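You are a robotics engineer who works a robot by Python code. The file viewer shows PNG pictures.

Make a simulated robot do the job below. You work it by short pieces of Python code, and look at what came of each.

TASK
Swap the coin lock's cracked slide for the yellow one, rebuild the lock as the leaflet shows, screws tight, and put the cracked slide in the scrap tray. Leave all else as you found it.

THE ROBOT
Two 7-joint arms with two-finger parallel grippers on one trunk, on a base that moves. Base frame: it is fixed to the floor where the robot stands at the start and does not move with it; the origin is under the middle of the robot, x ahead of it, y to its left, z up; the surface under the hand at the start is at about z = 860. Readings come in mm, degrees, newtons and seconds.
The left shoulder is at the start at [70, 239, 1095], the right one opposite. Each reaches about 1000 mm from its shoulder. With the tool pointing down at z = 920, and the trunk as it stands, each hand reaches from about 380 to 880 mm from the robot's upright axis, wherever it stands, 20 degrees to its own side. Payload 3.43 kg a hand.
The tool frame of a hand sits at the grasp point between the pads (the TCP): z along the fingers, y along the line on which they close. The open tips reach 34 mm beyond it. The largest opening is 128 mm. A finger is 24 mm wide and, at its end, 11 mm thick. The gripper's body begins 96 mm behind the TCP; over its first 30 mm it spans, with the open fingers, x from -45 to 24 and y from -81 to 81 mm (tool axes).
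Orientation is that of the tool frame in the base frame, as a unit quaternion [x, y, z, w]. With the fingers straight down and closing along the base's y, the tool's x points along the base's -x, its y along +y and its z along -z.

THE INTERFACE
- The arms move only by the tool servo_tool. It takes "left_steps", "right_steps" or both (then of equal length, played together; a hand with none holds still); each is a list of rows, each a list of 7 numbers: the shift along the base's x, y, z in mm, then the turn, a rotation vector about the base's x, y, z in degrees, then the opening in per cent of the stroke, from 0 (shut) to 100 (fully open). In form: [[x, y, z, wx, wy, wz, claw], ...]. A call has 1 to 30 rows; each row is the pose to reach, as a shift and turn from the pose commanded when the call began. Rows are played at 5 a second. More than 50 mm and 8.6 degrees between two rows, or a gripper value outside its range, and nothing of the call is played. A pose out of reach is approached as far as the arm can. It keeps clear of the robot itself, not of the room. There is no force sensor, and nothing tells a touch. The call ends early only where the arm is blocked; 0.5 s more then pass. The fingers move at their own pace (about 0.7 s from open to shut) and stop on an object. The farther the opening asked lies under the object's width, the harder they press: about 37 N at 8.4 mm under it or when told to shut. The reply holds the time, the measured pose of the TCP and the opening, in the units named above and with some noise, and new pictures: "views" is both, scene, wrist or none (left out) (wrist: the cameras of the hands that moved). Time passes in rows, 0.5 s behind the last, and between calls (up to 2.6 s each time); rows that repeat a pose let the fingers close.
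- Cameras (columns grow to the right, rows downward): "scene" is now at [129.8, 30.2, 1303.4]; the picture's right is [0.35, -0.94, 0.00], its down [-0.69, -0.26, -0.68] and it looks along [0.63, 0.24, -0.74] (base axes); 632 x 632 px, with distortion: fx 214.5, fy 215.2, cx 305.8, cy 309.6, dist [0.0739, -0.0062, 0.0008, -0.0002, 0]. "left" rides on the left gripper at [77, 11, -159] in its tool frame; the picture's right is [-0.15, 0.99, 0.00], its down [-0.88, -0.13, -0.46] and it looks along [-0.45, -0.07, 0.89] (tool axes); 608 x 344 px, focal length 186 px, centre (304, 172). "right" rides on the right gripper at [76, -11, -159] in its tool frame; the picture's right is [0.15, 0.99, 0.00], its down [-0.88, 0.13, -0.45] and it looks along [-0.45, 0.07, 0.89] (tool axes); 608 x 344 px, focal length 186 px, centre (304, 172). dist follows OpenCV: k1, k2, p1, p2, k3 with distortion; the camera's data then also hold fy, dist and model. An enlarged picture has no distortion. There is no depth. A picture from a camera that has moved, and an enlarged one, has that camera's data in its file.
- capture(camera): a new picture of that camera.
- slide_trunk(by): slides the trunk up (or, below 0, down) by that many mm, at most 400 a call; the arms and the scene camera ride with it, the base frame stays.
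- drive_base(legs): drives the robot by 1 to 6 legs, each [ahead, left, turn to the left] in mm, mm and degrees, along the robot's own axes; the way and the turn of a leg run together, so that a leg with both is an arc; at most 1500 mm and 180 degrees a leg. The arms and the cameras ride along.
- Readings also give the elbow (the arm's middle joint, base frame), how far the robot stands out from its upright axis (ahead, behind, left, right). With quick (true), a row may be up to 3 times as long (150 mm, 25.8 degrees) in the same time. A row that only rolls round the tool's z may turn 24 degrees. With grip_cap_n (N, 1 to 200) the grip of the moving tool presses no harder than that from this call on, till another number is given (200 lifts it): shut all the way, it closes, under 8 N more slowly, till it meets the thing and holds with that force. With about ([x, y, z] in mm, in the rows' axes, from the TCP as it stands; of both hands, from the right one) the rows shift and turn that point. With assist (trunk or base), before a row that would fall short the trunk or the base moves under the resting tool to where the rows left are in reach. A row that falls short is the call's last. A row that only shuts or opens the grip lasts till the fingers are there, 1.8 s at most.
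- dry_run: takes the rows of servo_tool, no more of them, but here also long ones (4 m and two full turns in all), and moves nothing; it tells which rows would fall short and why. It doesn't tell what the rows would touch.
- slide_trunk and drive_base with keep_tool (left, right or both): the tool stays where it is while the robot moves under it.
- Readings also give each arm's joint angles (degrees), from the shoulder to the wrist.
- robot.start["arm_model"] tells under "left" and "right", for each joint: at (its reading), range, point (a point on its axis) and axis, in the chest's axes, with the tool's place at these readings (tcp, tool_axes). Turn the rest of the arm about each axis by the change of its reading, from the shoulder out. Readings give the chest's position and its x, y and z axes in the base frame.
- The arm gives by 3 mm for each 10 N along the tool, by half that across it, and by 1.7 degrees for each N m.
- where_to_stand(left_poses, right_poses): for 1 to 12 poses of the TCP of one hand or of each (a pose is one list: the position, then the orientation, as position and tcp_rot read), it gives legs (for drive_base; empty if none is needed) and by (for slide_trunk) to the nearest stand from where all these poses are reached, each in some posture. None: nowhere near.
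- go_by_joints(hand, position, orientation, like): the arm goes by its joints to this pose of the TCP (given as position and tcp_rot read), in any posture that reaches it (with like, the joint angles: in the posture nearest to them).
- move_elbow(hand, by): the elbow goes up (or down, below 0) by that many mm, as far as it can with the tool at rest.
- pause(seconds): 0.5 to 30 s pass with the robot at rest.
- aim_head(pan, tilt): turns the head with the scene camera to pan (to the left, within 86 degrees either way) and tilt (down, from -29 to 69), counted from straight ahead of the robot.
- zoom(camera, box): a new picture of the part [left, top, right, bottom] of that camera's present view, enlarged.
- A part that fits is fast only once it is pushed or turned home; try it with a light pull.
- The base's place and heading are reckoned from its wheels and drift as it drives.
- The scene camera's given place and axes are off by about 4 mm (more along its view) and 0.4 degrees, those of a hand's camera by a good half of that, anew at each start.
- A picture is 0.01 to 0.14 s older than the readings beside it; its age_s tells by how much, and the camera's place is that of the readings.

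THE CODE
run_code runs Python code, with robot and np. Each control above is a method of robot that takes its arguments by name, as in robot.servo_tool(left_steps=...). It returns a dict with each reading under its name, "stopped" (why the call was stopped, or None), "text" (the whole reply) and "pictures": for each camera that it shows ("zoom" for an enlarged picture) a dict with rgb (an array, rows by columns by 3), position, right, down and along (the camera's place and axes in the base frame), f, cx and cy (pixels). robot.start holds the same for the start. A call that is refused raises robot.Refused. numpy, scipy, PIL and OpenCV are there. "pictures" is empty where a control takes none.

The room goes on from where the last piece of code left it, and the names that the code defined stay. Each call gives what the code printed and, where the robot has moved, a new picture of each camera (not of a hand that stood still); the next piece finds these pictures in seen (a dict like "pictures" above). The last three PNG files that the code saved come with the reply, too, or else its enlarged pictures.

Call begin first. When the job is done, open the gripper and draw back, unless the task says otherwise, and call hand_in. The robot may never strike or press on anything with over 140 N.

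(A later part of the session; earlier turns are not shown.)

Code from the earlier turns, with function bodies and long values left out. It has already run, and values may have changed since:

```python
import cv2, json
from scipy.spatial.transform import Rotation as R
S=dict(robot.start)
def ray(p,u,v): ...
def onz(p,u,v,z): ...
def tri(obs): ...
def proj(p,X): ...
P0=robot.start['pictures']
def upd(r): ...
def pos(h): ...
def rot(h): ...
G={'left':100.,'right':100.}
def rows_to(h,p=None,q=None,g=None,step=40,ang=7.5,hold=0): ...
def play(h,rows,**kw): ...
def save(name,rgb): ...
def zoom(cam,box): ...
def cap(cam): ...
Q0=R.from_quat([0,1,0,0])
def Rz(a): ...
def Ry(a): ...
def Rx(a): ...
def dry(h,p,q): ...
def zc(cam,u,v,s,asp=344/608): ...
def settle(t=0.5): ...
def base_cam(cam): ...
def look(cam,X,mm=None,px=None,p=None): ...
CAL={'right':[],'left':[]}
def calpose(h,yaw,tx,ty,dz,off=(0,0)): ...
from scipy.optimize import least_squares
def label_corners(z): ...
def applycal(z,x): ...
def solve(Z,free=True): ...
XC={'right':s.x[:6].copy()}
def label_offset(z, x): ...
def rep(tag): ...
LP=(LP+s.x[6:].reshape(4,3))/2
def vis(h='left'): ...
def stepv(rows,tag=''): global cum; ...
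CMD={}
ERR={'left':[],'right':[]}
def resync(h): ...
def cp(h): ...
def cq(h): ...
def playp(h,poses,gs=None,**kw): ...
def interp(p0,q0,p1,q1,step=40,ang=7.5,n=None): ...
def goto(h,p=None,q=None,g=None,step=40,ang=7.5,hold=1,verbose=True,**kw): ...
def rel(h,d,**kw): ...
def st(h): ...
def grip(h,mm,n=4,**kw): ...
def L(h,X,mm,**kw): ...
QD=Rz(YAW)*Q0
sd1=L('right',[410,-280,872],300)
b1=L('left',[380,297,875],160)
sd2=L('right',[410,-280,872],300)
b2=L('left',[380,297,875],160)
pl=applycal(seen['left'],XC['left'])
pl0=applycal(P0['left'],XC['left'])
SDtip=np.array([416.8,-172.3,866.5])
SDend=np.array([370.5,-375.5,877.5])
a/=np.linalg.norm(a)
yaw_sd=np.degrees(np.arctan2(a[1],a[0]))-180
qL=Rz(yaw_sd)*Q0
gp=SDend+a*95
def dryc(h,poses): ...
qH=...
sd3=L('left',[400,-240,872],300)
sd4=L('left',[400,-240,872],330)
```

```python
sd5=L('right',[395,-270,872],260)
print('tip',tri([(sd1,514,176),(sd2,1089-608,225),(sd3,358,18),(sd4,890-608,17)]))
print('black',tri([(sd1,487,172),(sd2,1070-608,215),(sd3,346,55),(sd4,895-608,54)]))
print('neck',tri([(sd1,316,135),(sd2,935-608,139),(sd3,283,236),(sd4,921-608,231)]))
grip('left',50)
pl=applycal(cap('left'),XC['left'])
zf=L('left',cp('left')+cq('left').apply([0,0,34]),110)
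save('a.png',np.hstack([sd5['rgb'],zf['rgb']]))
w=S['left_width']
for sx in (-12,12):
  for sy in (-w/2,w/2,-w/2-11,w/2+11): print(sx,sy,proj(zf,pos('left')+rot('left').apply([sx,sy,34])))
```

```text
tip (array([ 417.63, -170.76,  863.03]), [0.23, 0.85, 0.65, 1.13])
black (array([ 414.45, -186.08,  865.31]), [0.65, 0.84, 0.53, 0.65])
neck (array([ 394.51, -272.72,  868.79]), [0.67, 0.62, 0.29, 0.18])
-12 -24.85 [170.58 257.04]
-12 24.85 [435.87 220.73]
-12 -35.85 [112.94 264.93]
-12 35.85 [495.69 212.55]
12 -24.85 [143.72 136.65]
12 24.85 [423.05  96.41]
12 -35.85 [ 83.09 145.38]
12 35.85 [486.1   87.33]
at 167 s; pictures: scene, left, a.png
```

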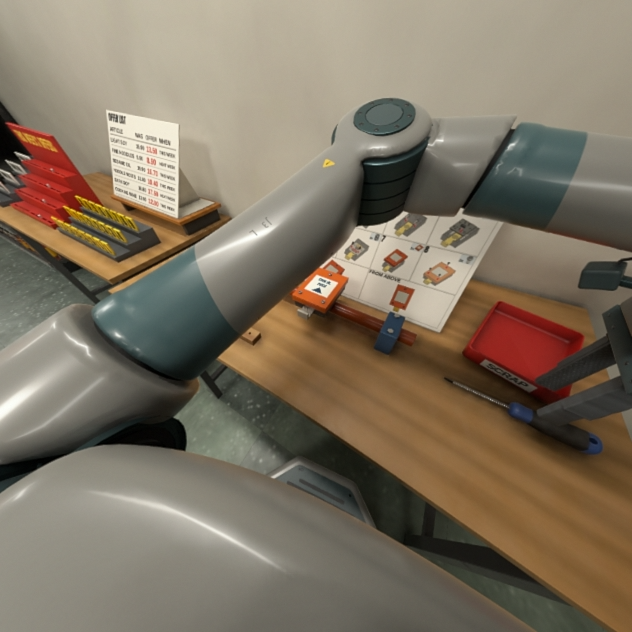

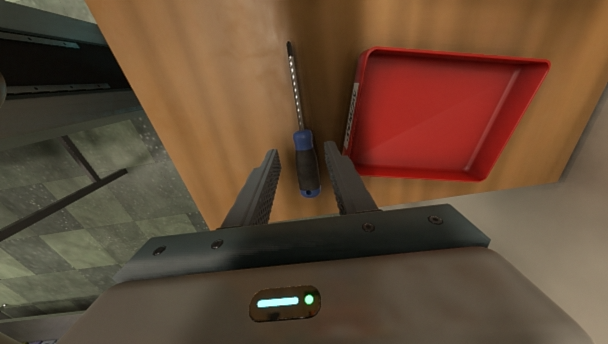

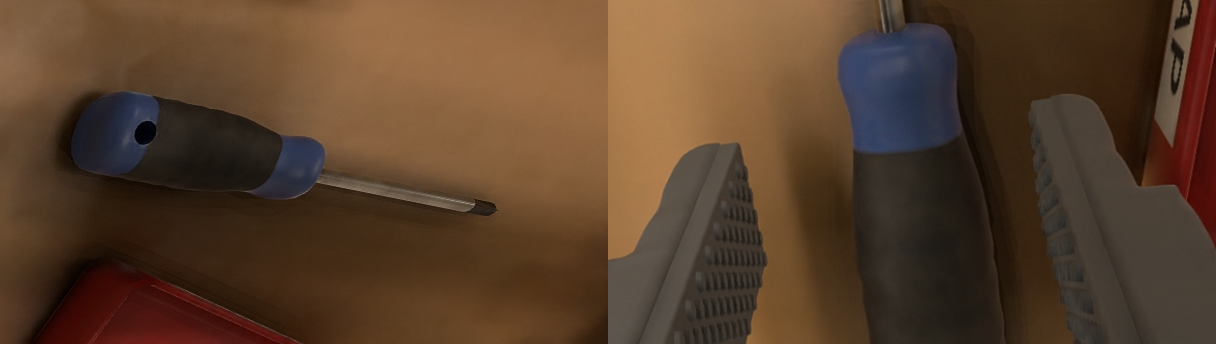

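```python
SDtip=np.array([417.6,-170.8,863.0]); SDneck=np.array([394.4,-273.2,869.0])
a=(SDtip-SDneck)/np.linalg.norm(SDtip-SDneck)
gp=SDneck-14*a
grip('left',44,n=2)
goto('left',[gp[0]-1,gp[1],925],qL,step=20)
goto('left',[gp[0]-1,gp[1],898],qL,step=7)
za=L('left',gp,110); zb=L('right',gp,150)
save('a.png',np.hstack([za['rgb'],zb['rgb']]))
```

```text
left t 168.3 cmd [ 390.31 -286.83  925.  ] err [ 0.99  0.03 -0.7 ] rerr [0.36 0.29 0.17] w 43.6 J [105.4, -22.0, -92.6, 83.8, 105.3, -83.5, 1.8]
left t 169.6 cmd [ 390.31 -286.83  898.  ] err [ 0.99 -0.57  0.  ] rerr [0.36 0.29 0.08] w 43.6 J [103.9, -22.4, -95.1, 83.9, 104.2, -81.2, 1.9]
at 170 s; pictures: scene, left, a.png
```

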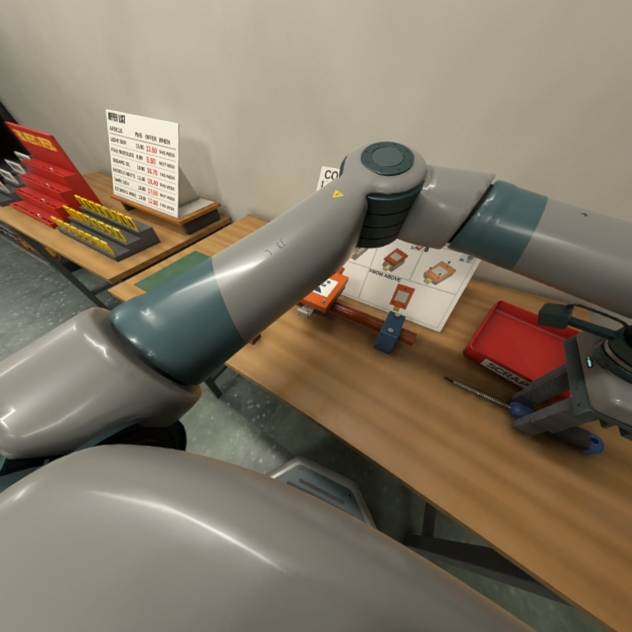

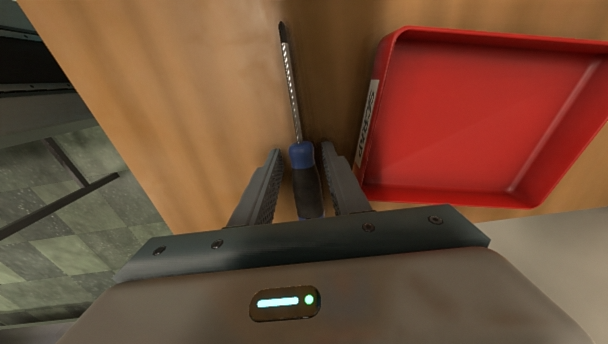

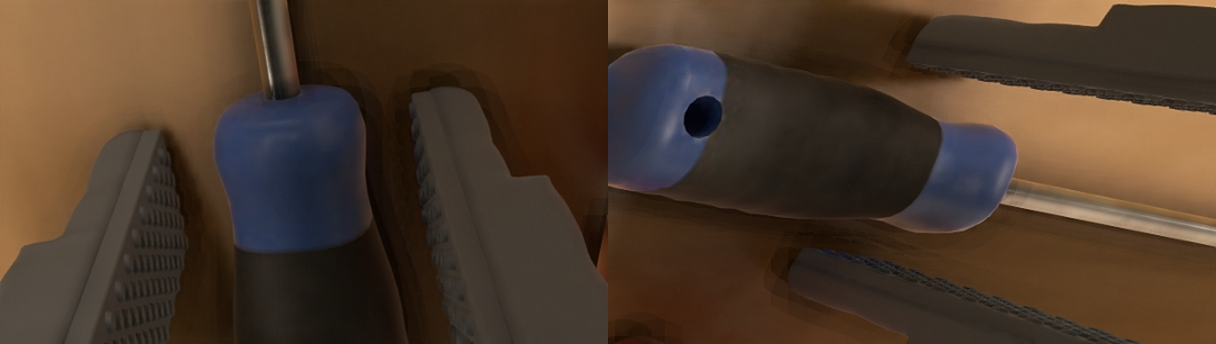

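```python
rel('left',[0,0,-2])
grip('left',0,n=6); st('left')
SD_PICK=(cp('left'),cq('left'))
rel('left',[0,0,30],step=10)
rel('left',[0,0,100],step=25)
za=L('left',cp('left')+cq('left').apply([50,0,26]),220); 
save('a.png',za['rgb'])
```

```text
left t 170.2 cmd [ 390.31 -286.83  896.  ] err [ 1.09 -0.57  0.2 ] rerr [0.36 0.29 0.17] w 43.6 J [103.8, -22.4, -95.3, 84.2, 104.0, -81.0, 2.1]
left t 171.7 cmd [ 390.31 -286.83  896.  ] err [ 0.99 -1.07 -0.1 ] rerr [0.29 0.38 0.08] w 26.3 J [103.7, -22.5, -95.3, 84.0, 104.0, -81.1, 2.0]
left t 172.9 cmd [ 390.31 -286.83  926.  ] err [1.09 1.33 0.9 ] rerr [0.29 0.38 0.08] w 26.3 J [105.7, -21.9, -92.5, 83.5, 105.7, -83.5, 1.5]
left t 174.2 cmd [ 390.31 -286.83 1026.  ] err [ 0.69 -0.27  1.  ] rerr [0.29 0.38 0.08] w 26.3 J [113.2, -21.6, -84.8, 78.5, 112.0, -90.8, -1.6]
at 174 s; pictures: scene, left, a.png
```

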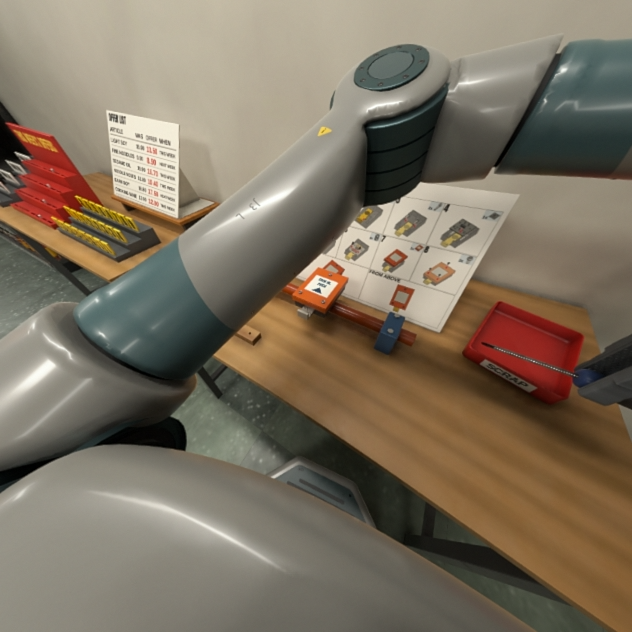

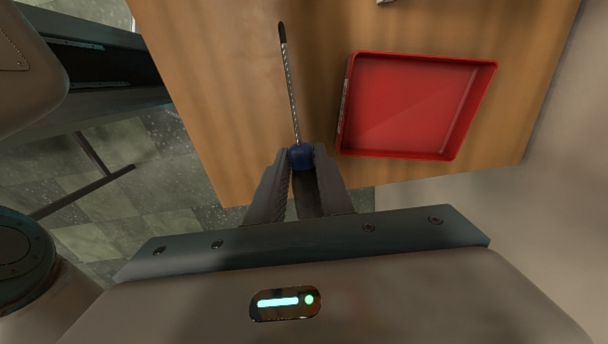

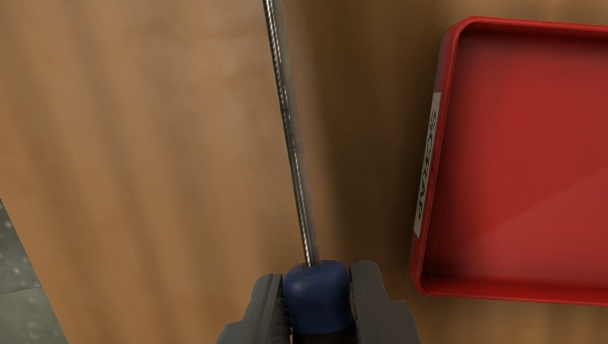

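```python
aL=qL.inv().apply(a); print(aL)
tipL=qL.inv().apply(SDtip-(SD_PICK[0]+[1,0,0])); print(tipL)
def align(v,w):
    v=np.array(v)/np.linalg.norm(v); w=np.array(w)/np.linalg.norm(w); c=np.cross(v,w); s=np.linalg.norm(c)
    return R.from_rotvec(c/s*np.arctan2(s,v@w)) if s>1e-9 else R.identity()
qH=align(a,[0,0,-1])*qL
qH=Rz(25)*qH
print(qH.as_matrix())
HP=np.array([450,-150,1075.])
print(dryc('left',[(HP,qH)]))
goto('left',[420,-220,1075],qL)
goto('left',HP,qH)
print(S['left_elbow'])
```

```text
[ 1.   -0.    0.06]
[118.97  -0.15  33.  ]
[[-0.01  0.98  0.21]
 [ 0.06  0.21 -0.98]
 [-1.    0.   -0.06]]
every row is in reach
left t 175.5 cmd [ 420. -220. 1075.] err [ 0.  -2.3 -0.7] rerr [0.29 0.38 0.01] w 26.3 J [115.6, -12.3, -82.2, 83.8, 114.8, -94.5, -4.0]
left t 178.7 cmd [ 450. -150. 1075.] err [ 2.   2.  -0.4] rerr [-0.11 -0.   -0.12] w 26.3 J [66.9, 24.1, -65.1, 134.9, 37.8, -38.5, 41.3]
[447.1, 385.2, 946.9]
at 179 s; pictures: scene, left
```

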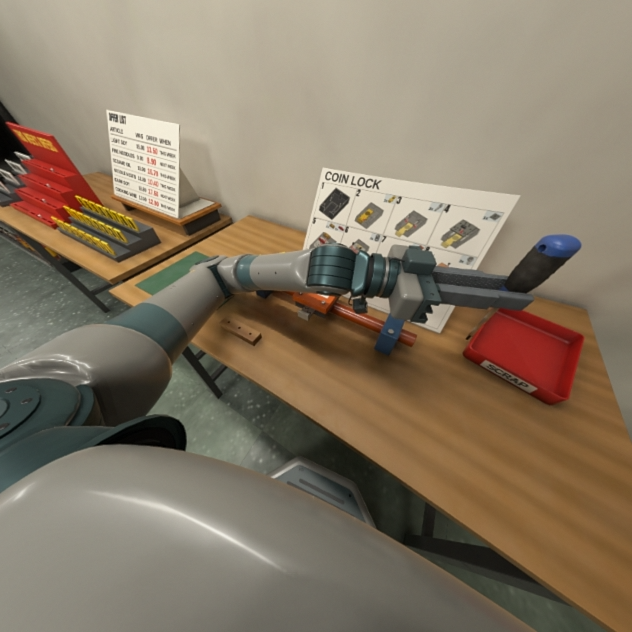

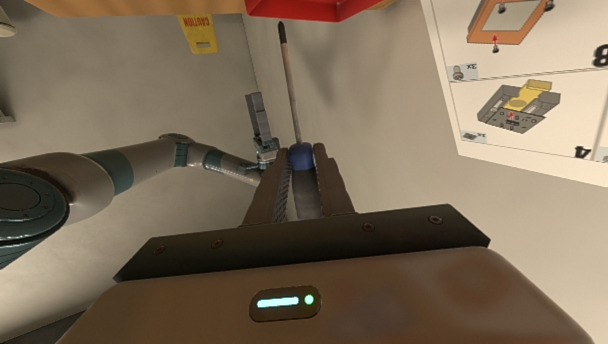

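```python
r=upd(robot.move_elbow(hand='left',by=120)); print(S['left_elbow']); st('left')
ax0=cp('left')+[1,0,0]+cq('left').apply(tipL); print('tip',ax0)
yawR=yaw_sd+25
qR=Rz(yawR)*Q0
pR=np.array([ax0[0],ax0[1],1134.])
off=qR.apply([-1,0,0]); print(off)
print(dryc('right',[([470,-400,1100],Rz(-45)*Q0),(pR+off*100,qR),(pR,qR)]))
goto('right',[480,-420,1080],Rz(-45)*Q0)
goto('right',pR+off*90,qR)
```

```text
[461.5, 412.2, 1075.2]
left t 180.2 cmd [ 450. -150. 1075.] err [ 2.2  2.2 -0.4] rerr [ 0.06  0.07 -0.06] w 26.3 J [88.3, 28.5, -87.4, 134.9, 10.8, -29.0, 79.3]
tip [ 456.54 -175.56  954.34]
[ 0.21 -0.98  0.  ]
every row is in reach
right t 182.0 cmd [ 480. -420. 1080.] err [5.  0.  0.1] rerr [ 0.26  0.02 -0.18] w 127.9 J [144.0, 63.7, -122.8, 108.7, -63.9, 98.9, -94.4]
right t 183.7 cmd [ 475.51 -263.54 1134.  ] err [ 3.99 -0.46  0.5 ] rerr [ 0.02 -0.16  0.02] w 127.9 J [148.0, 44.7, -122.0, 110.5, -50.3, 89.8, -47.8]
at 184 s; pictures: scene, right
```

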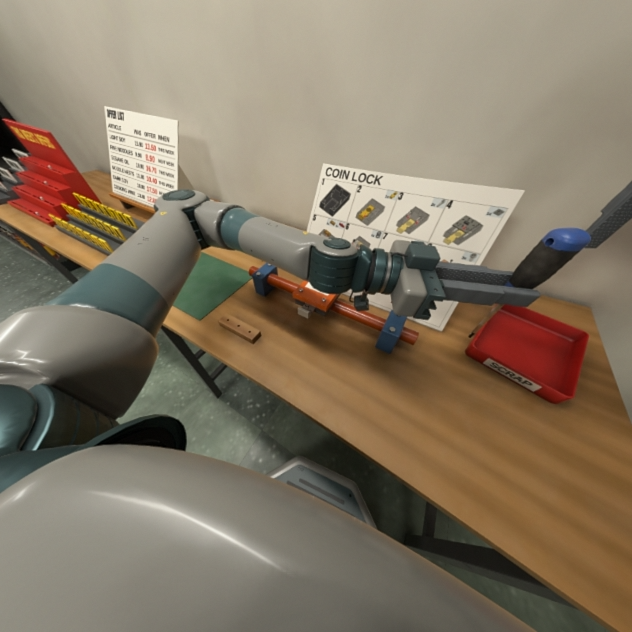

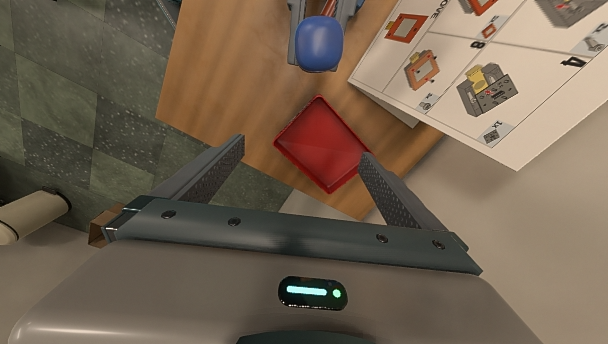

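```python
def rezero(h,n=6):
    e=np.mean(ERR[h][-n:],0); CMD[h]=[CMD[h][0]+e[:3],R.from_rotvec(e[3:],degrees=True)*CMD[h][1]]; ERR[h]=[x-e for x in ERR[h]]; print('rezero',h,e)
print(np.array(ERR['right'])); rezero('right',2); rezero('left',8)
pr=applycal(seen['right'],XC['right']); print(onz(pr,319,44,1160))
goto('right',pR,qR,step=20)
ims=[]; HV=[]
for dy in (0,45,90):
    goto('right',pR,Rz(dy)*qR)
    z1=L('right',[pR[0],pR[1],1150],90); z2=L('right',ax0+[0,0,20],90); HV.append((z1,z2)); ims.append(np.hstack([z1['rgb'],z2['rgb']]))
save('a.png',np.vstack(ims))
```

```text
[[ 1.7  -0.4  -0.1   0.25  0.21  0.02]
 [ 5.    0.    0.1   0.26  0.02 -0.18]
 [ 3.99 -0.46  0.5   0.02 -0.16  0.02]]
rezero right [ 4.5  -0.23  0.3   0.14 -0.07 -0.08]
rezero left [ 0.98 -0.18  0.02  0.26  0.29  0.07]
[ 456.01 -171.88 1160.  ]
right t 185.3 cmd [ 456.54 -175.56 1134.  ] err [-2.64  0.26 -0.7 ] rerr [-0.05 -0.25  0.02] w 127.9 J [147.8, 35.8, -118.4, 114.1, -45.5, 83.4, -38.5]
right t 185.8 cmd [ 456.54 -175.56 1134.  ] err [-2.64  0.36 -0.7 ] rerr [ 0.11 -0.23  0.02] w 127.9 J [147.8, 35.8, -118.4, 114.1, -45.4, 83.3, -38.5]
right t 187.5 cmd [ 456.54 -175.56 1134.  ] err [-3.84 -1.04  1.6 ] rerr [ 0.08 -0.14  0.21] w 127.9 J [140.3, 38.4, -107.6, 113.8, -49.2, 89.7, -78.2]
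right t 189.2 cmd [ 456.54 -175.56 1134.  ] err [-2.14 -0.84  1.  ] rerr [ 0.22  0.14 -0.1 ] w 127.9 J [133.5, 39.6, -98.8, 113.6, -51.9, 94.6, -118.9]
at 189 s; pictures: scene, right, a.png
```

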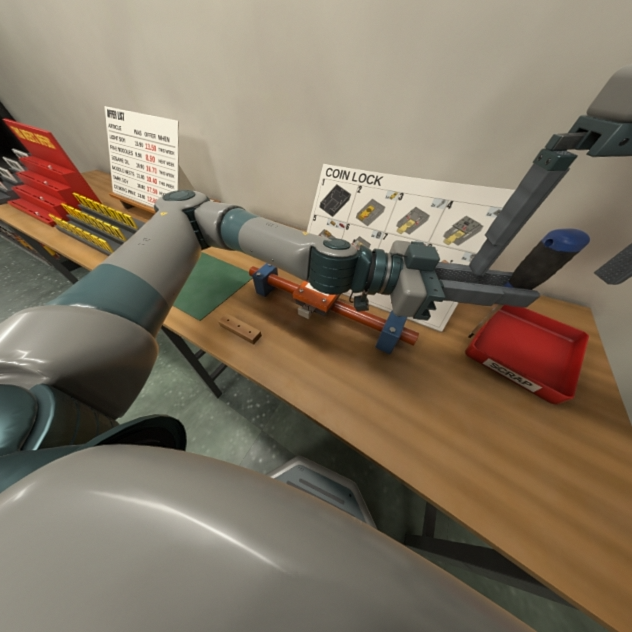

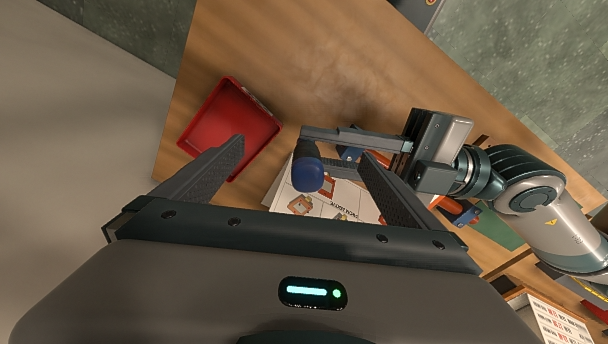

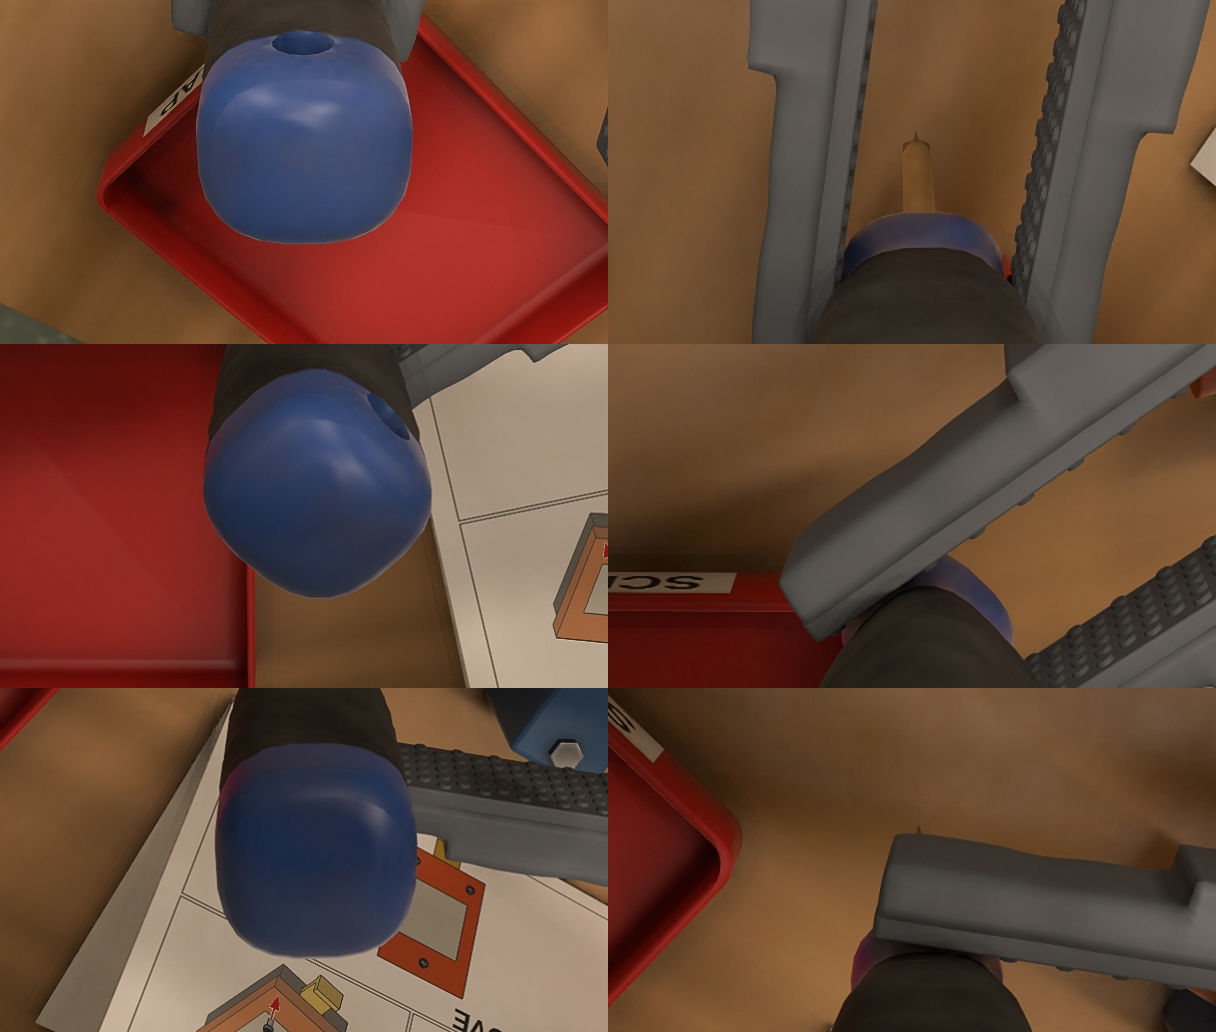

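```python
print('tip',tri([(HV[0][1],308,133),(HV[2][1],311,138)]))
print('handle',tri([(HV[0][0],304.5,140),(HV[2][0],316.5,157),(HV[1][0],317.5,143)]))
# fixed camera pose in the tool frame
CT={}
for h in ('left','right'):
    ts=[];Ms=[]
    for z in CAL[h]:
        ts.append(z['q'].inv().apply(z['position']-z['tcp'])); Ms.append(z['q'].inv()*R.from_matrix(np.array([z['right'],z['down'],z['along']]).T))
    ts=np.array(ts); Mm=R.concatenate(Ms).mean()
    print(h,ts.mean(0),ts.std(0),Mm.as_matrix().T.round(4).tolist())
    x=XC[h]; CT[h]=(ts.mean(0)+Mm.apply(x[:3]), Mm*R.from_rotvec(x[3:],degrees=True)); print(CT[h][0])
def intool(z,h=None):
    h=h or z['cam']; o=dict(z); o['position']=CT[h][0].copy(); o['right'],o['down'],o['along']=CT[h][1].as_matrix().T; return o
for i in (0,2):
    print(i,'tip in tool',onz(intool(HV[i][1]),*[(308,133),0,(311,138)][i],180),'handle',onz(intool(HV[i][0]),*[(304.5,140),0,(316.5,157)][i],-18))
```

```text
tip (array([ 456.67, -174.04,  945.84]), [0.07, 0.07])
handle (array([ 456.81, -172.12, 1151.04]), [0.91, 0.69, 0.64])
left [  76.63   11.12 -159.73] [1.03 1.08 0.88] [[-0.147, 0.9891, 0.0003], [-0.8803, -0.1306, -0.4562], [-0.4512, -0.0673, 0.8899]]
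[  79.28   11.91 -159.5 ]
right [  76.23  -11.26 -159.51] [0.7  0.73 1.44] [[0.146, 0.9893, 0.0003], [-0.8808, 0.1301, -0.4552], [-0.4504, 0.0662, 0.8904]]
[  74.56   -8.85 -164.31]
0 tip in tool [  4.38   2.13 180.  ] handle [  4.04   4.   -18.  ]
2 tip in tool [ -0.49   1.73 180.  ] handle [ -0.29   4.67 -18.  ]
at 189 s; pictures: none, as the robot has not moved
```

```python
def toolcam(h):
    p=cap(h); p['cam']=h; return intool(p,h)
def LT(h,Xt,mm):
    """zoom on a point given in the tool frame; returns raw zoom with cam key"""
    p=toolcam(h); u,v=proj(p,Xt); d=(np.array(Xt)-p['position'])@p['along']
    z=zc(h,u,v,max(mm*p['f']/d,76)); z['cam']=h; z['tcp']=pos(h); z['q']=rot(h); z['w']=S[h+'_width']; return z
def draw(z,segs,col=(0,255,0),k=1,im=None):
    im=cv2.resize(z['rgb'],None,fx=k,fy=k,interpolation=cv2.INTER_CUBIC) if im is None else im
    im=np.ascontiguousarray(im)
    for A,B in segs:
        a=proj(z,A)*k-0.5;b=proj(z,B)*k-0.5
        if np.abs(np.r_[a,b]).max()<1e4: cv2.line(im,tuple((a*16).astype(int).tolist()),tuple((b*16).astype(int).tolist()),col,1,cv2.LINE_AA,4)
    return im
def fingersegs(w):
    s=[]
    for sg in (-1,1):
        y=sg*w/2
        s+=[((12,y,34),(12,y,-20)),((12,y,34),(-12,y,34)),((-12,y,34),(-12,y,-20)),((12,y,34),(12,y+sg*11,34))]
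    return s
def bright(im,g=1.0):
    f=im.astype(float); m=np.percentile(f,99); return (255*np.clip(f/m,0,1)**g).astype(np.uint8)
FC={'left':[],'right':[]}; ims=[]
for w in (128,90,56):
    grip('right',w,n=5); row=[]
    for sg in (-1,1):
        z=LT('right',[0,sg*S['right_width']/2,25],90); FC['right'].append(z)
        zt=intool(z); zt['rgb']=bright(z['rgb'],0.7); row.append(draw(zt,fingersegs(z['w'])))
    ims.append(np.hstack(row)); print(S['right_width'])
save('a.png',np.vstack(ims))
```

```text
127.9
90.0
56.2
at 193 s; pictures: scene, right, a.png
```

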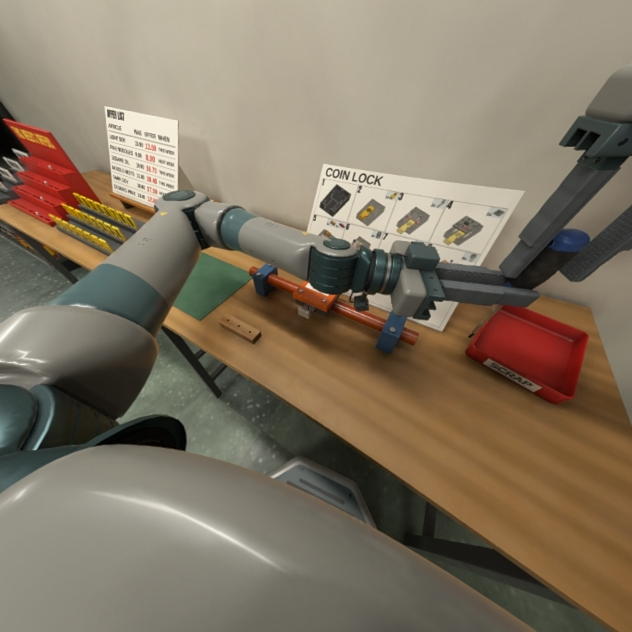

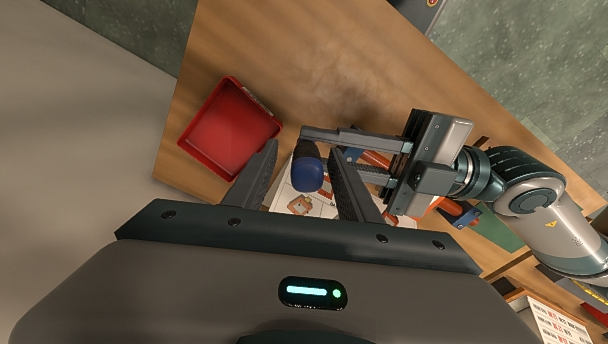

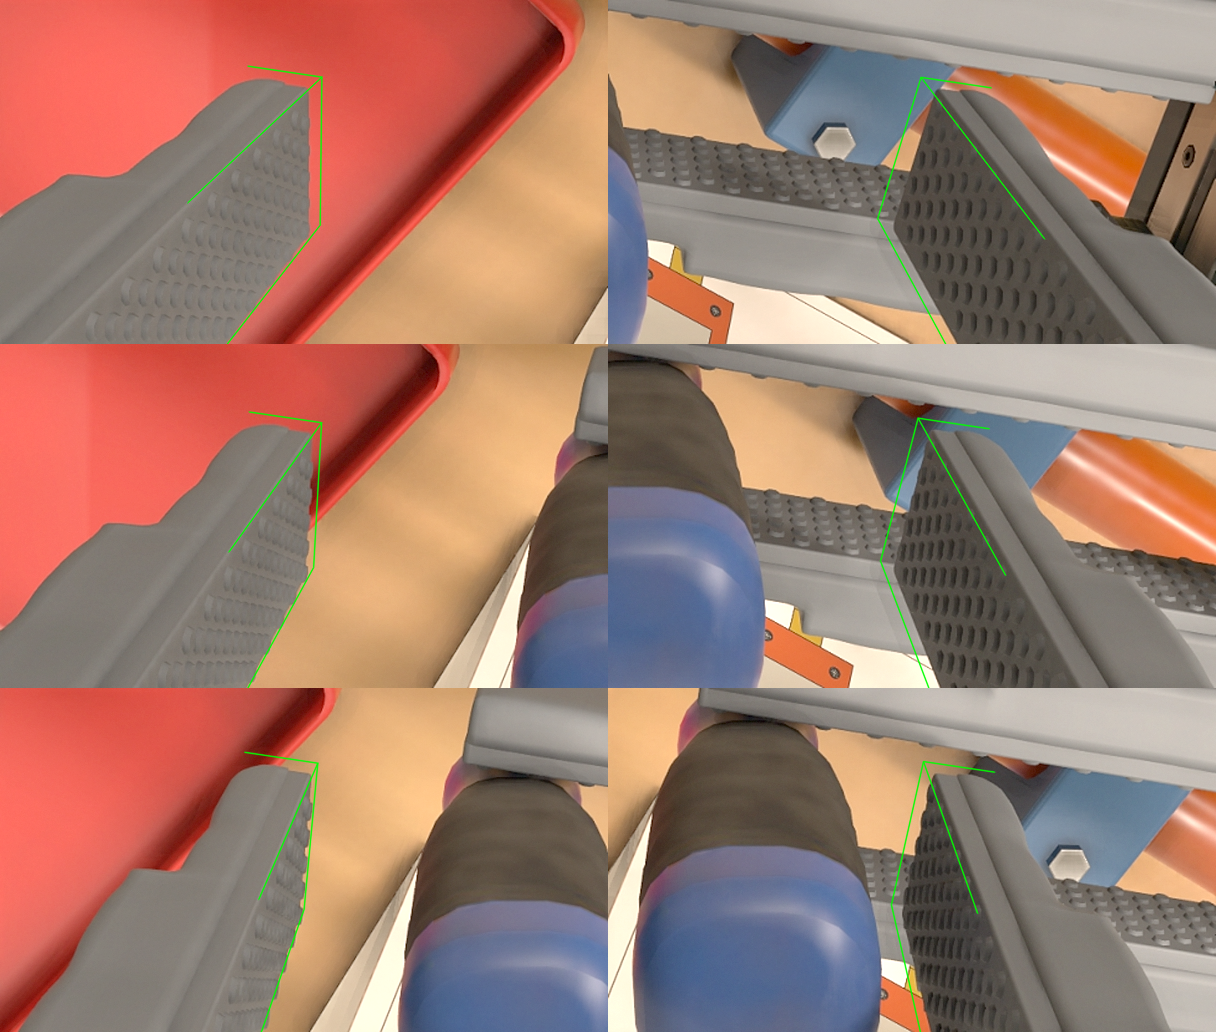

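```python
NOM={}
for h in ('left','right'):
    ts=[z['q'].inv().apply(z['position']-z['tcp']) for z in CAL[h]]
    Mm=R.concatenate([z['q'].inv()*R.from_matrix(np.array([z['right'],z['down'],z['along']]).T) for z in CAL[h]]).mean()
    NOM[h]=(np.array([76.5,11.2 if h=='left' else -11.2,-159.3]),Mm)
FP={'left':[],'right':[(FC['right'][i],sg,uv) for i,(sg,uv) in enumerate([(-1,(309.5,88.5)),(1,(328.5,89.5)),(-1,(312,87.5)),(1,(327.5,87.5)),(-1,(311,86.5)),(1,(326.5,86.5))])]}
def setct(h,x): return (NOM[h][0]+NOM[h][1].apply(x[:3]), NOM[h][1]*R.from_rotvec(x[3:6],degrees=True))
def joint():
    views=[(h,z) for h in ('left','right') for z in CAL[h]]
    def res(x):
        X={'left':x[:6],'right':x[6:12]}; Pn=np.c_[x[12:20].reshape(4,2),np.full(4,x[20])]; fx,fd,fz=x[21:24]; r=[]
        for i,(h,z) in enumerate(views):
            n=x[24+6*i:30+6*i]; zz=applycal(z,X[h]+n)
            for P,c in zip(Pn,z['C']): r+=list((proj(zz,P)-c)/0.25)
            r+=list(n[:3]/0.65)+list(n[3:]/0.06)
        for h in X:
            r+=list(X[h][:3]/2.0)+list(X[h][3:]/0.22)
            t,M=setct(h,X[h])
            for z,sg,uv in FP[h]:
                o=dict(z); o['position']=t; o['right'],o['down'],o['along']=M.as_matrix().T
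                r+=list((proj(o,[fx,sg*(z['w']/2+fd),fz])-uv)/0.8)
        r+=[(fx-11)/1.0,(fd-0.7)/1,(fz-33.7)/0.5]
        return np.array(r)
    x0=np.r_[np.zeros(12),LP[:,:2].ravel(),957.7,11,0.7,33.7,np.zeros(6*len(views))]
    s=least_squares(res,x0); cov=np.linalg.inv(s.jac.T@s.jac)
    print('chi',np.sqrt((s.fun**2).sum()/(len(s.fun)-len(x0)))); print(s.x[:24]); print(np.sqrt(np.diag(cov))[:24])
    return s.x
x=joint()
XC={'left':x[:6],'right':x[6:12]}; CT={h:setct(h,XC[h]) for h in XC}; print(CT['left'][0],CT['right'][0])
for i in (0,2):
    print(i,'tip in tool',onz(intool(HV[i][1]),*[(308,133),0,(311,138)][i],185),'handle',onz(intool(HV[i][0]),*[(304.5,140),0,(316.5,157)][i],-18))
```

```text
chi 0.7781694307191279
[  1.01  -0.29   1.88   0.1    0.25  -0.16   0.87   0.67  -0.15  -0.21
  -0.07  -0.19 469.3  100.09 528.45  89.   539.54 148.19 480.37 159.25
 957.94  11.85   0.95  33.58]
[0.38 0.45 0.67 0.07 0.07 0.06 0.34 0.48 0.68 0.08 0.09 0.05 0.28 0.22
 0.27 0.24 0.29 0.22 0.26 0.23 0.57 0.35 0.14 0.47]
[  75.76   12.11 -157.49] [  76.11  -10.26 -159.74]
0 tip in tool [  3.23   2.43 185.  ] handle [  6.47   2.87 -18.  ]
2 tip in tool [ -1.67   2.02 185.  ] handle [  2.24   3.52 -18.  ]
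at 193 s; pictures: none, as the robot has not moved
```

```python
LP=np.c_[x[12:20].reshape(4,2),np.full(4,x[20])]; LC=LP.mean(0)
q=cq('right')
qn=q*R.from_euler('x',0.35,degrees=True)
print('z axis change',qn.apply([0,0,1])-q.apply([0,0,1]),'y',q.apply([0,1,0]))
goto('right',cp('right')+q.apply([-2.7,3.4,0]),qn,hold=2)
def hview():
    z1=LT('right',[0,0,-16],90); z2=LT('right',[0,0,180],90); return z1,z2
z1,z2=hview()
zs=look('scene',[457,-172,1090],mm=260)
ax=[((0,0,-35),(0,0,189.5)),((-3,0,189.5),(3,0,189.5)),((0,-3,189.5),(0,3,189.5)),((0,-15.5,-16),(0,15.5,-16)),((0,-15.5,-16),(0,-15.5,0)),((0,15.5,-16),(0,15.5,0))]
for z in (z1,z2): z['rgb']=bright(z['rgb'],0.7)
save('a.png',np.hstack([draw(intool(z1),ax),draw(intool(z2),ax)])); save('b.png',zs['rgb'])
```

```text
z axis change [ 0.   -0.01  0.  ] y [-0.21  0.98  0.  ]
right t 193.8 cmd [ 458.47 -171.67 1134.  ] err [-2.07 -1.03  1.3 ] rerr [0.2  0.29 0.24] w 56.2 J [133.2, 39.0, -98.7, 113.3, -52.0, 94.7, -119.0]
at 194 s; pictures: scene, right, a.png, b.png
```

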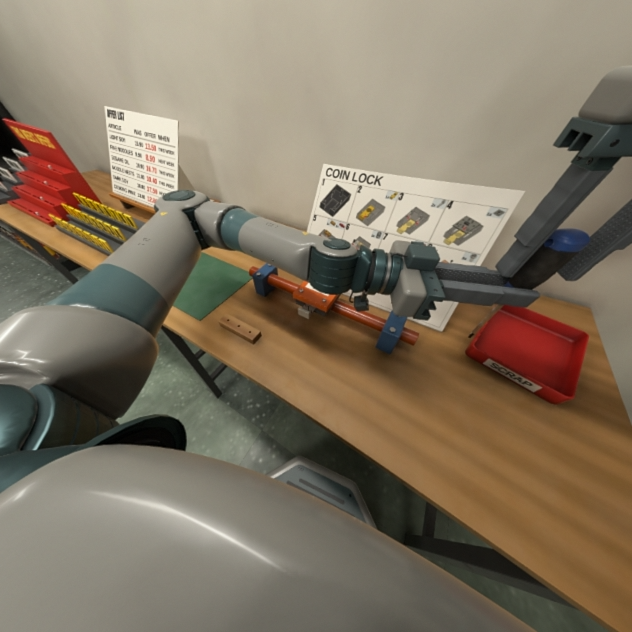

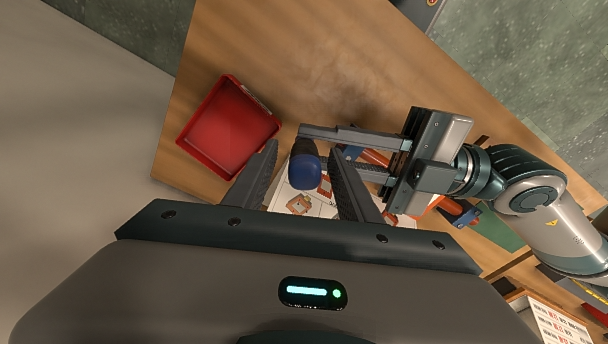

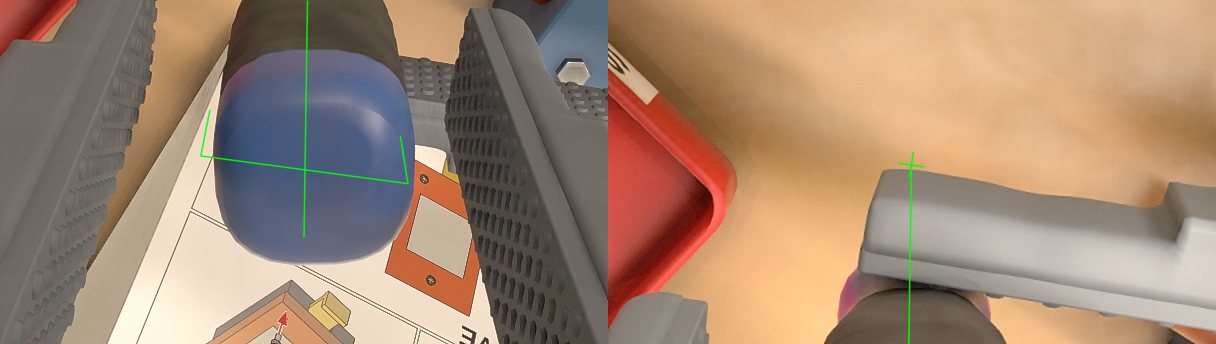

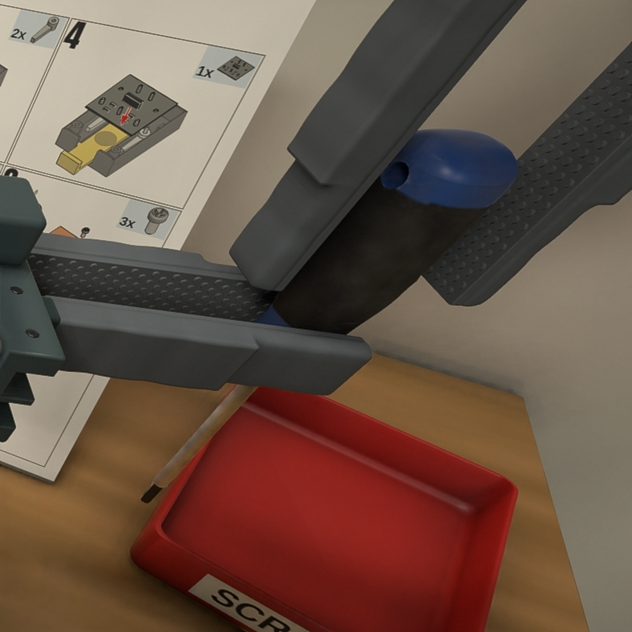

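```python
q=cq('right')
goto('right',cp('right')+q.apply([-0.7,1.2,0]),hold=2)
grip('right',36,n=4)
z1,z2=hview(); z1['rgb']=bright(z1['rgb'],0.7); i1=draw(intool(z1),ax)
grip('right',0,n=6); st('right'); st('left')
HAND=dict(L=(cp('left'),cq('left')),R=(cp('right'),cq('right')))
grip('left',45,n=5)
goto('left',cp('left')+cq('left').apply([0,0,-60]),step=15)
z1,z2=hview()
for z in (z1,z2): z['rgb']=bright(z['rgb'],0.7)
zl=L('left',cp('right')+[0,0,-150],200)
save('a.png',np.vstack([np.hstack([i1,zl['rgb']]),np.hstack([draw(intool(z1),ax),draw(intool(z2),ax)])]))
print(S['right_width'])
```

```text
right t 194.5 cmd [ 458.9  -170.35 1133.99] err [-1.8   0.75  0.21] rerr [0.2  0.29 0.24] w 56.2 J [133.1, 38.6, -98.6, 113.0, -52.0, 94.7, -118.9]
right t 197.3 cmd [ 458.9  -170.35 1133.99] err [-2.1   0.55  0.41] rerr [-0.13  0.14  0.01] w 28.5 J [133.2, 38.5, -98.6, 113.2, -52.2, 94.8, -118.7]
left t 197.3 cmd [ 450.98 -150.18 1075.03] err [ 0.22  2.08 -0.93] rerr [-0.15 -0.27 -0.19] w 26.3 J [88.3, 28.4, -87.5, 135.1, 10.9, -29.3, 79.1]
left t 200.8 cmd [ 438.23  -91.67 1078.78] err [-1.23  1.77  1.12] rerr [-0.14 -0.27 -0.07] w 45.4 J [88.9, 37.7, -87.1, 140.9, 13.2, -25.9, 78.1]
28.5
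at 201 s; pictures: scene, right, left, a.png
```

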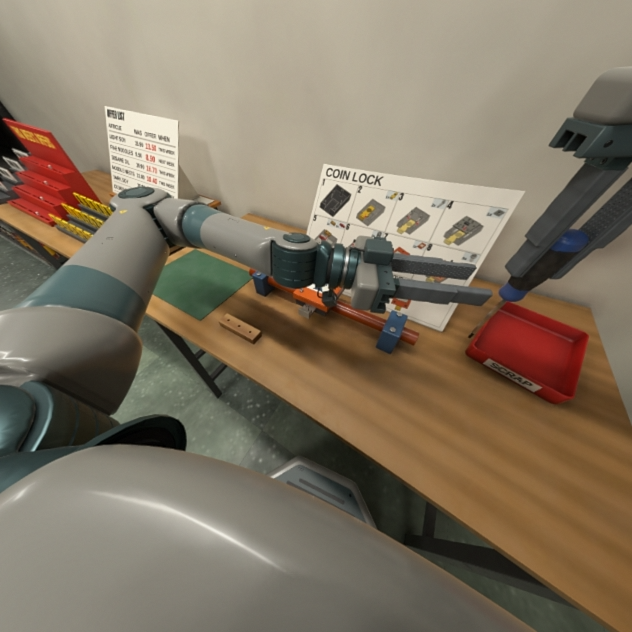

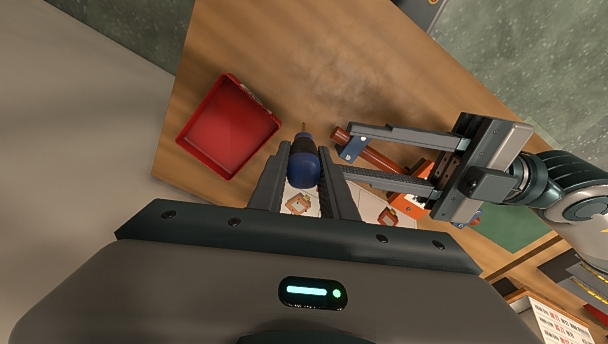

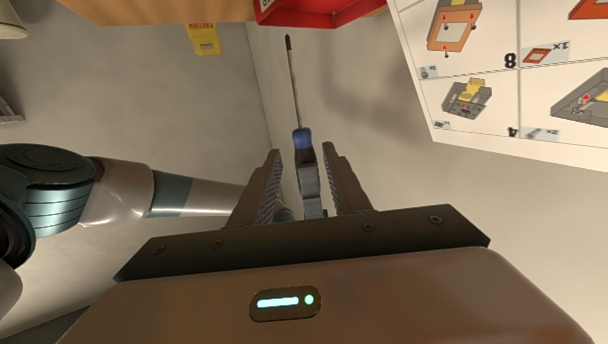

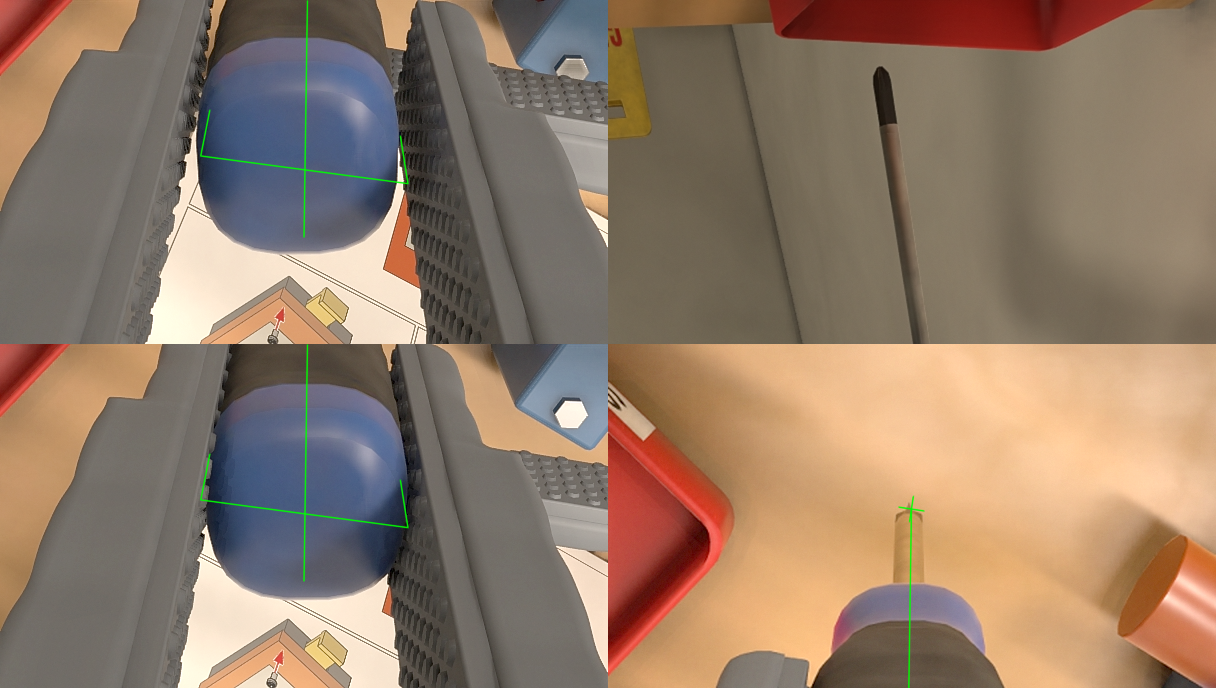

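```python
TIP=np.array([0,0,187.])
def tipw(): return cp('right')+cq('right').apply(TIP)
def roll(deg,dz=0,per=22.5,hold=1,**kw):
    """roll about tool z (positive = clockwise seen from above when pointing down)"""
    n=int(np.ceil(abs(deg)/per)); P,Q=CMD['right']; axv=Q.apply([0,0,1]); rows=[]
    for i in range(1,n+1): rows.append([0,0,float(dz*i/n),*map(float,axv*deg*i/n),G['right']])
    rows+=[rows[-1]]*hold
    r=upd(robot.servo_tool(right_steps=rows,**kw))
    CMD['right']=[P+[0,0,dz],R.from_rotvec(axv*deg,degrees=True)*Q]
    if r['stopped'] or 'short' in r['text']: print(r['text']); r['bad']=True
    return r
pl=cap('left'); uv=proj(applycal(pl,XC['left']),tipw()+[0,0,6]); print(uv)
ims=[]; RV=[]
roll(-45); 
for k in range(8):
    z=zc('left',uv[0],uv[1],76); RV.append((z,cq('right'),pos('right'))); ims.append(z['rgb'][40:300,228:380]); st('right')
    if k<7: roll(45)
save('a.png',np.hstack([bright(i) for i in ims]))
```

```text
[289.89  31.09]
right t 201.8 cmd [ 458.9  -170.35 1133.99] err [-2.2   0.65  0.31] rerr [ 0.2  -0.14 -0.19] w 28.5 J [126.2, 39.1, -89.1, 113.4, -54.9, 100.0, -159.4]
right t 202.8 cmd [ 458.9  -170.35 1133.99] err [-2.2   1.05  0.41] rerr [ 0.01 -0.08 -0.1 ] w 28.5 J [133.1, 38.6, -98.4, 113.1, -52.2, 94.9, -118.5]
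right t 203.9 cmd [ 458.9  -170.35 1133.99] err [-2.1  -0.85  0.71] rerr [0.12 0.14 0.1 ] w 28.5 J [140.0, 37.3, -107.8, 112.9, -49.0, 89.6, -78.1]
right t 205.1 cmd [ 458.9  -170.35 1133.99] err [-2.8   0.55  1.71] rerr [-0.16  0.18 -0.15] w 28.5 J [147.5, 34.6, -118.3, 112.9, -45.1, 83.8, -38.5]
right t 206.2 cmd [ 458.9  -170.35 1133.99] err [-2.5   0.95  1.61] rerr [ 0.03  0.16 -0.19] w 28.5 J [155.0, 30.5, -129.3, 112.9, -39.6, 77.3, -0.6]
right t 207.3 cmd [ 458.9  -170.35 1133.99] err [-2.2   0.25 -0.09] rerr [-0.24  0.13  0.01] w 28.5 J [156.0, 29.7, -130.8, 113.1, -38.8, 76.4, 43.4]
right t 208.5 cmd [ 458.9  -170.35 1133.99] err [-2.1   0.65  0.21] rerr [ 0.06 -0.08 -0.16] w 28.5 J [154.5, 30.9, -128.5, 113.2, -40.3, 77.5, 90.2]
right t 209.4 cmd [ 458.9  -170.35 1133.99] err [-3.    0.65  0.71] rerr [0.   0.2  0.18] w 28.5 J [155.3, 30.3, -129.7, 113.0, -39.3, 77.0, 133.8]
at 209 s; pictures: scene, right, a.png
```

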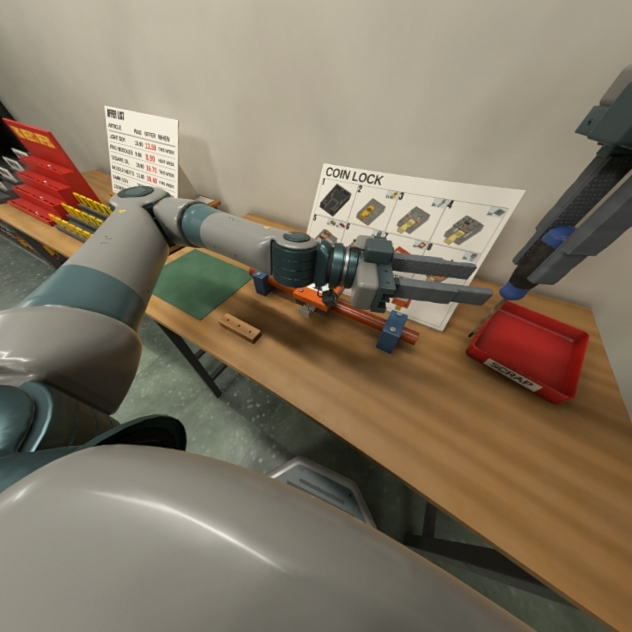

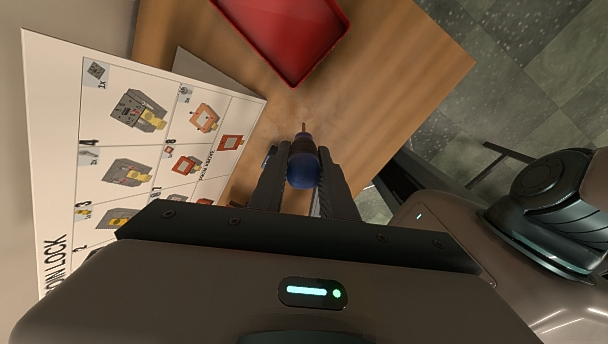

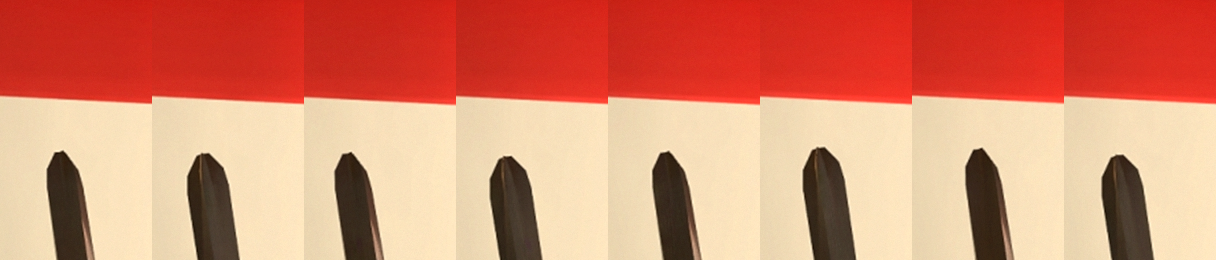

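```python
zz=applycal(RV[1][0],XC['left']); o,d=ray(zz,228+51,40+153)
P=RV[1][2]; t=((P-o)[:2]@d[:2])/(d[:2]@d[:2]); print('tip world',o+d*t,'len',P[2]-(o+d*t)[2])
rezero('right',8)
roll(-225)
rel('left',[0,30,70]); print(S['left_elbow'])
L1=interp(cp('left'),cq('left'),np.array([470,330,1080.]),QD)
print(len(L1),dryc('left',L1))
for i in range(0,len(L1),4):
    r=playp('left',L1[i:i+4]); print(cp('left'),S['left_elbow'],S['left_joint angles'])
    if r.get('bad') or S['left_elbow'][2]<1000: break
```

```text
tip world [ 455.23 -169.54  955.59] len 178.81133530896625
rezero right [-2.12 -0.16  0.82  0.04  0.2   0.09]
left t 213.3 cmd [ 438.23  -61.67 1148.78] err [ 0.97  1.27 -0.78] rerr [-0.04 -0.14 -0.29] w 45.4 J [101.9, 43.1, -87.5, 140.6, 23.8, -20.1, 80.3]
[396.4, 509.3, 1155.2]
15 every row is in reach
[ 446.7    42.78 1130.44] [262.0, 556.0, 1307.4] [141.9, 51.2, -121.0, 142.5, 70.1, -14.7, 64.3]
[ 455.17  147.22 1112.1 ] [216.0, 585.1, 1290.4] [147.7, 57.7, -118.8, 135.7, 114.5, -44.7, 36.9]
[ 463.65  251.67 1093.76] [220.9, 589.0, 1290.9] [147.4, 58.1, -119.4, 125.3, 121.5, -73.5, 38.8]
[ 470.  330. 1080.] [237.1, 578.6, 1289.6] [144.7, 56.0, -122.7, 116.0, 121.8, -91.2, 40.9]
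at 219 s; pictures: scene, right, left
```

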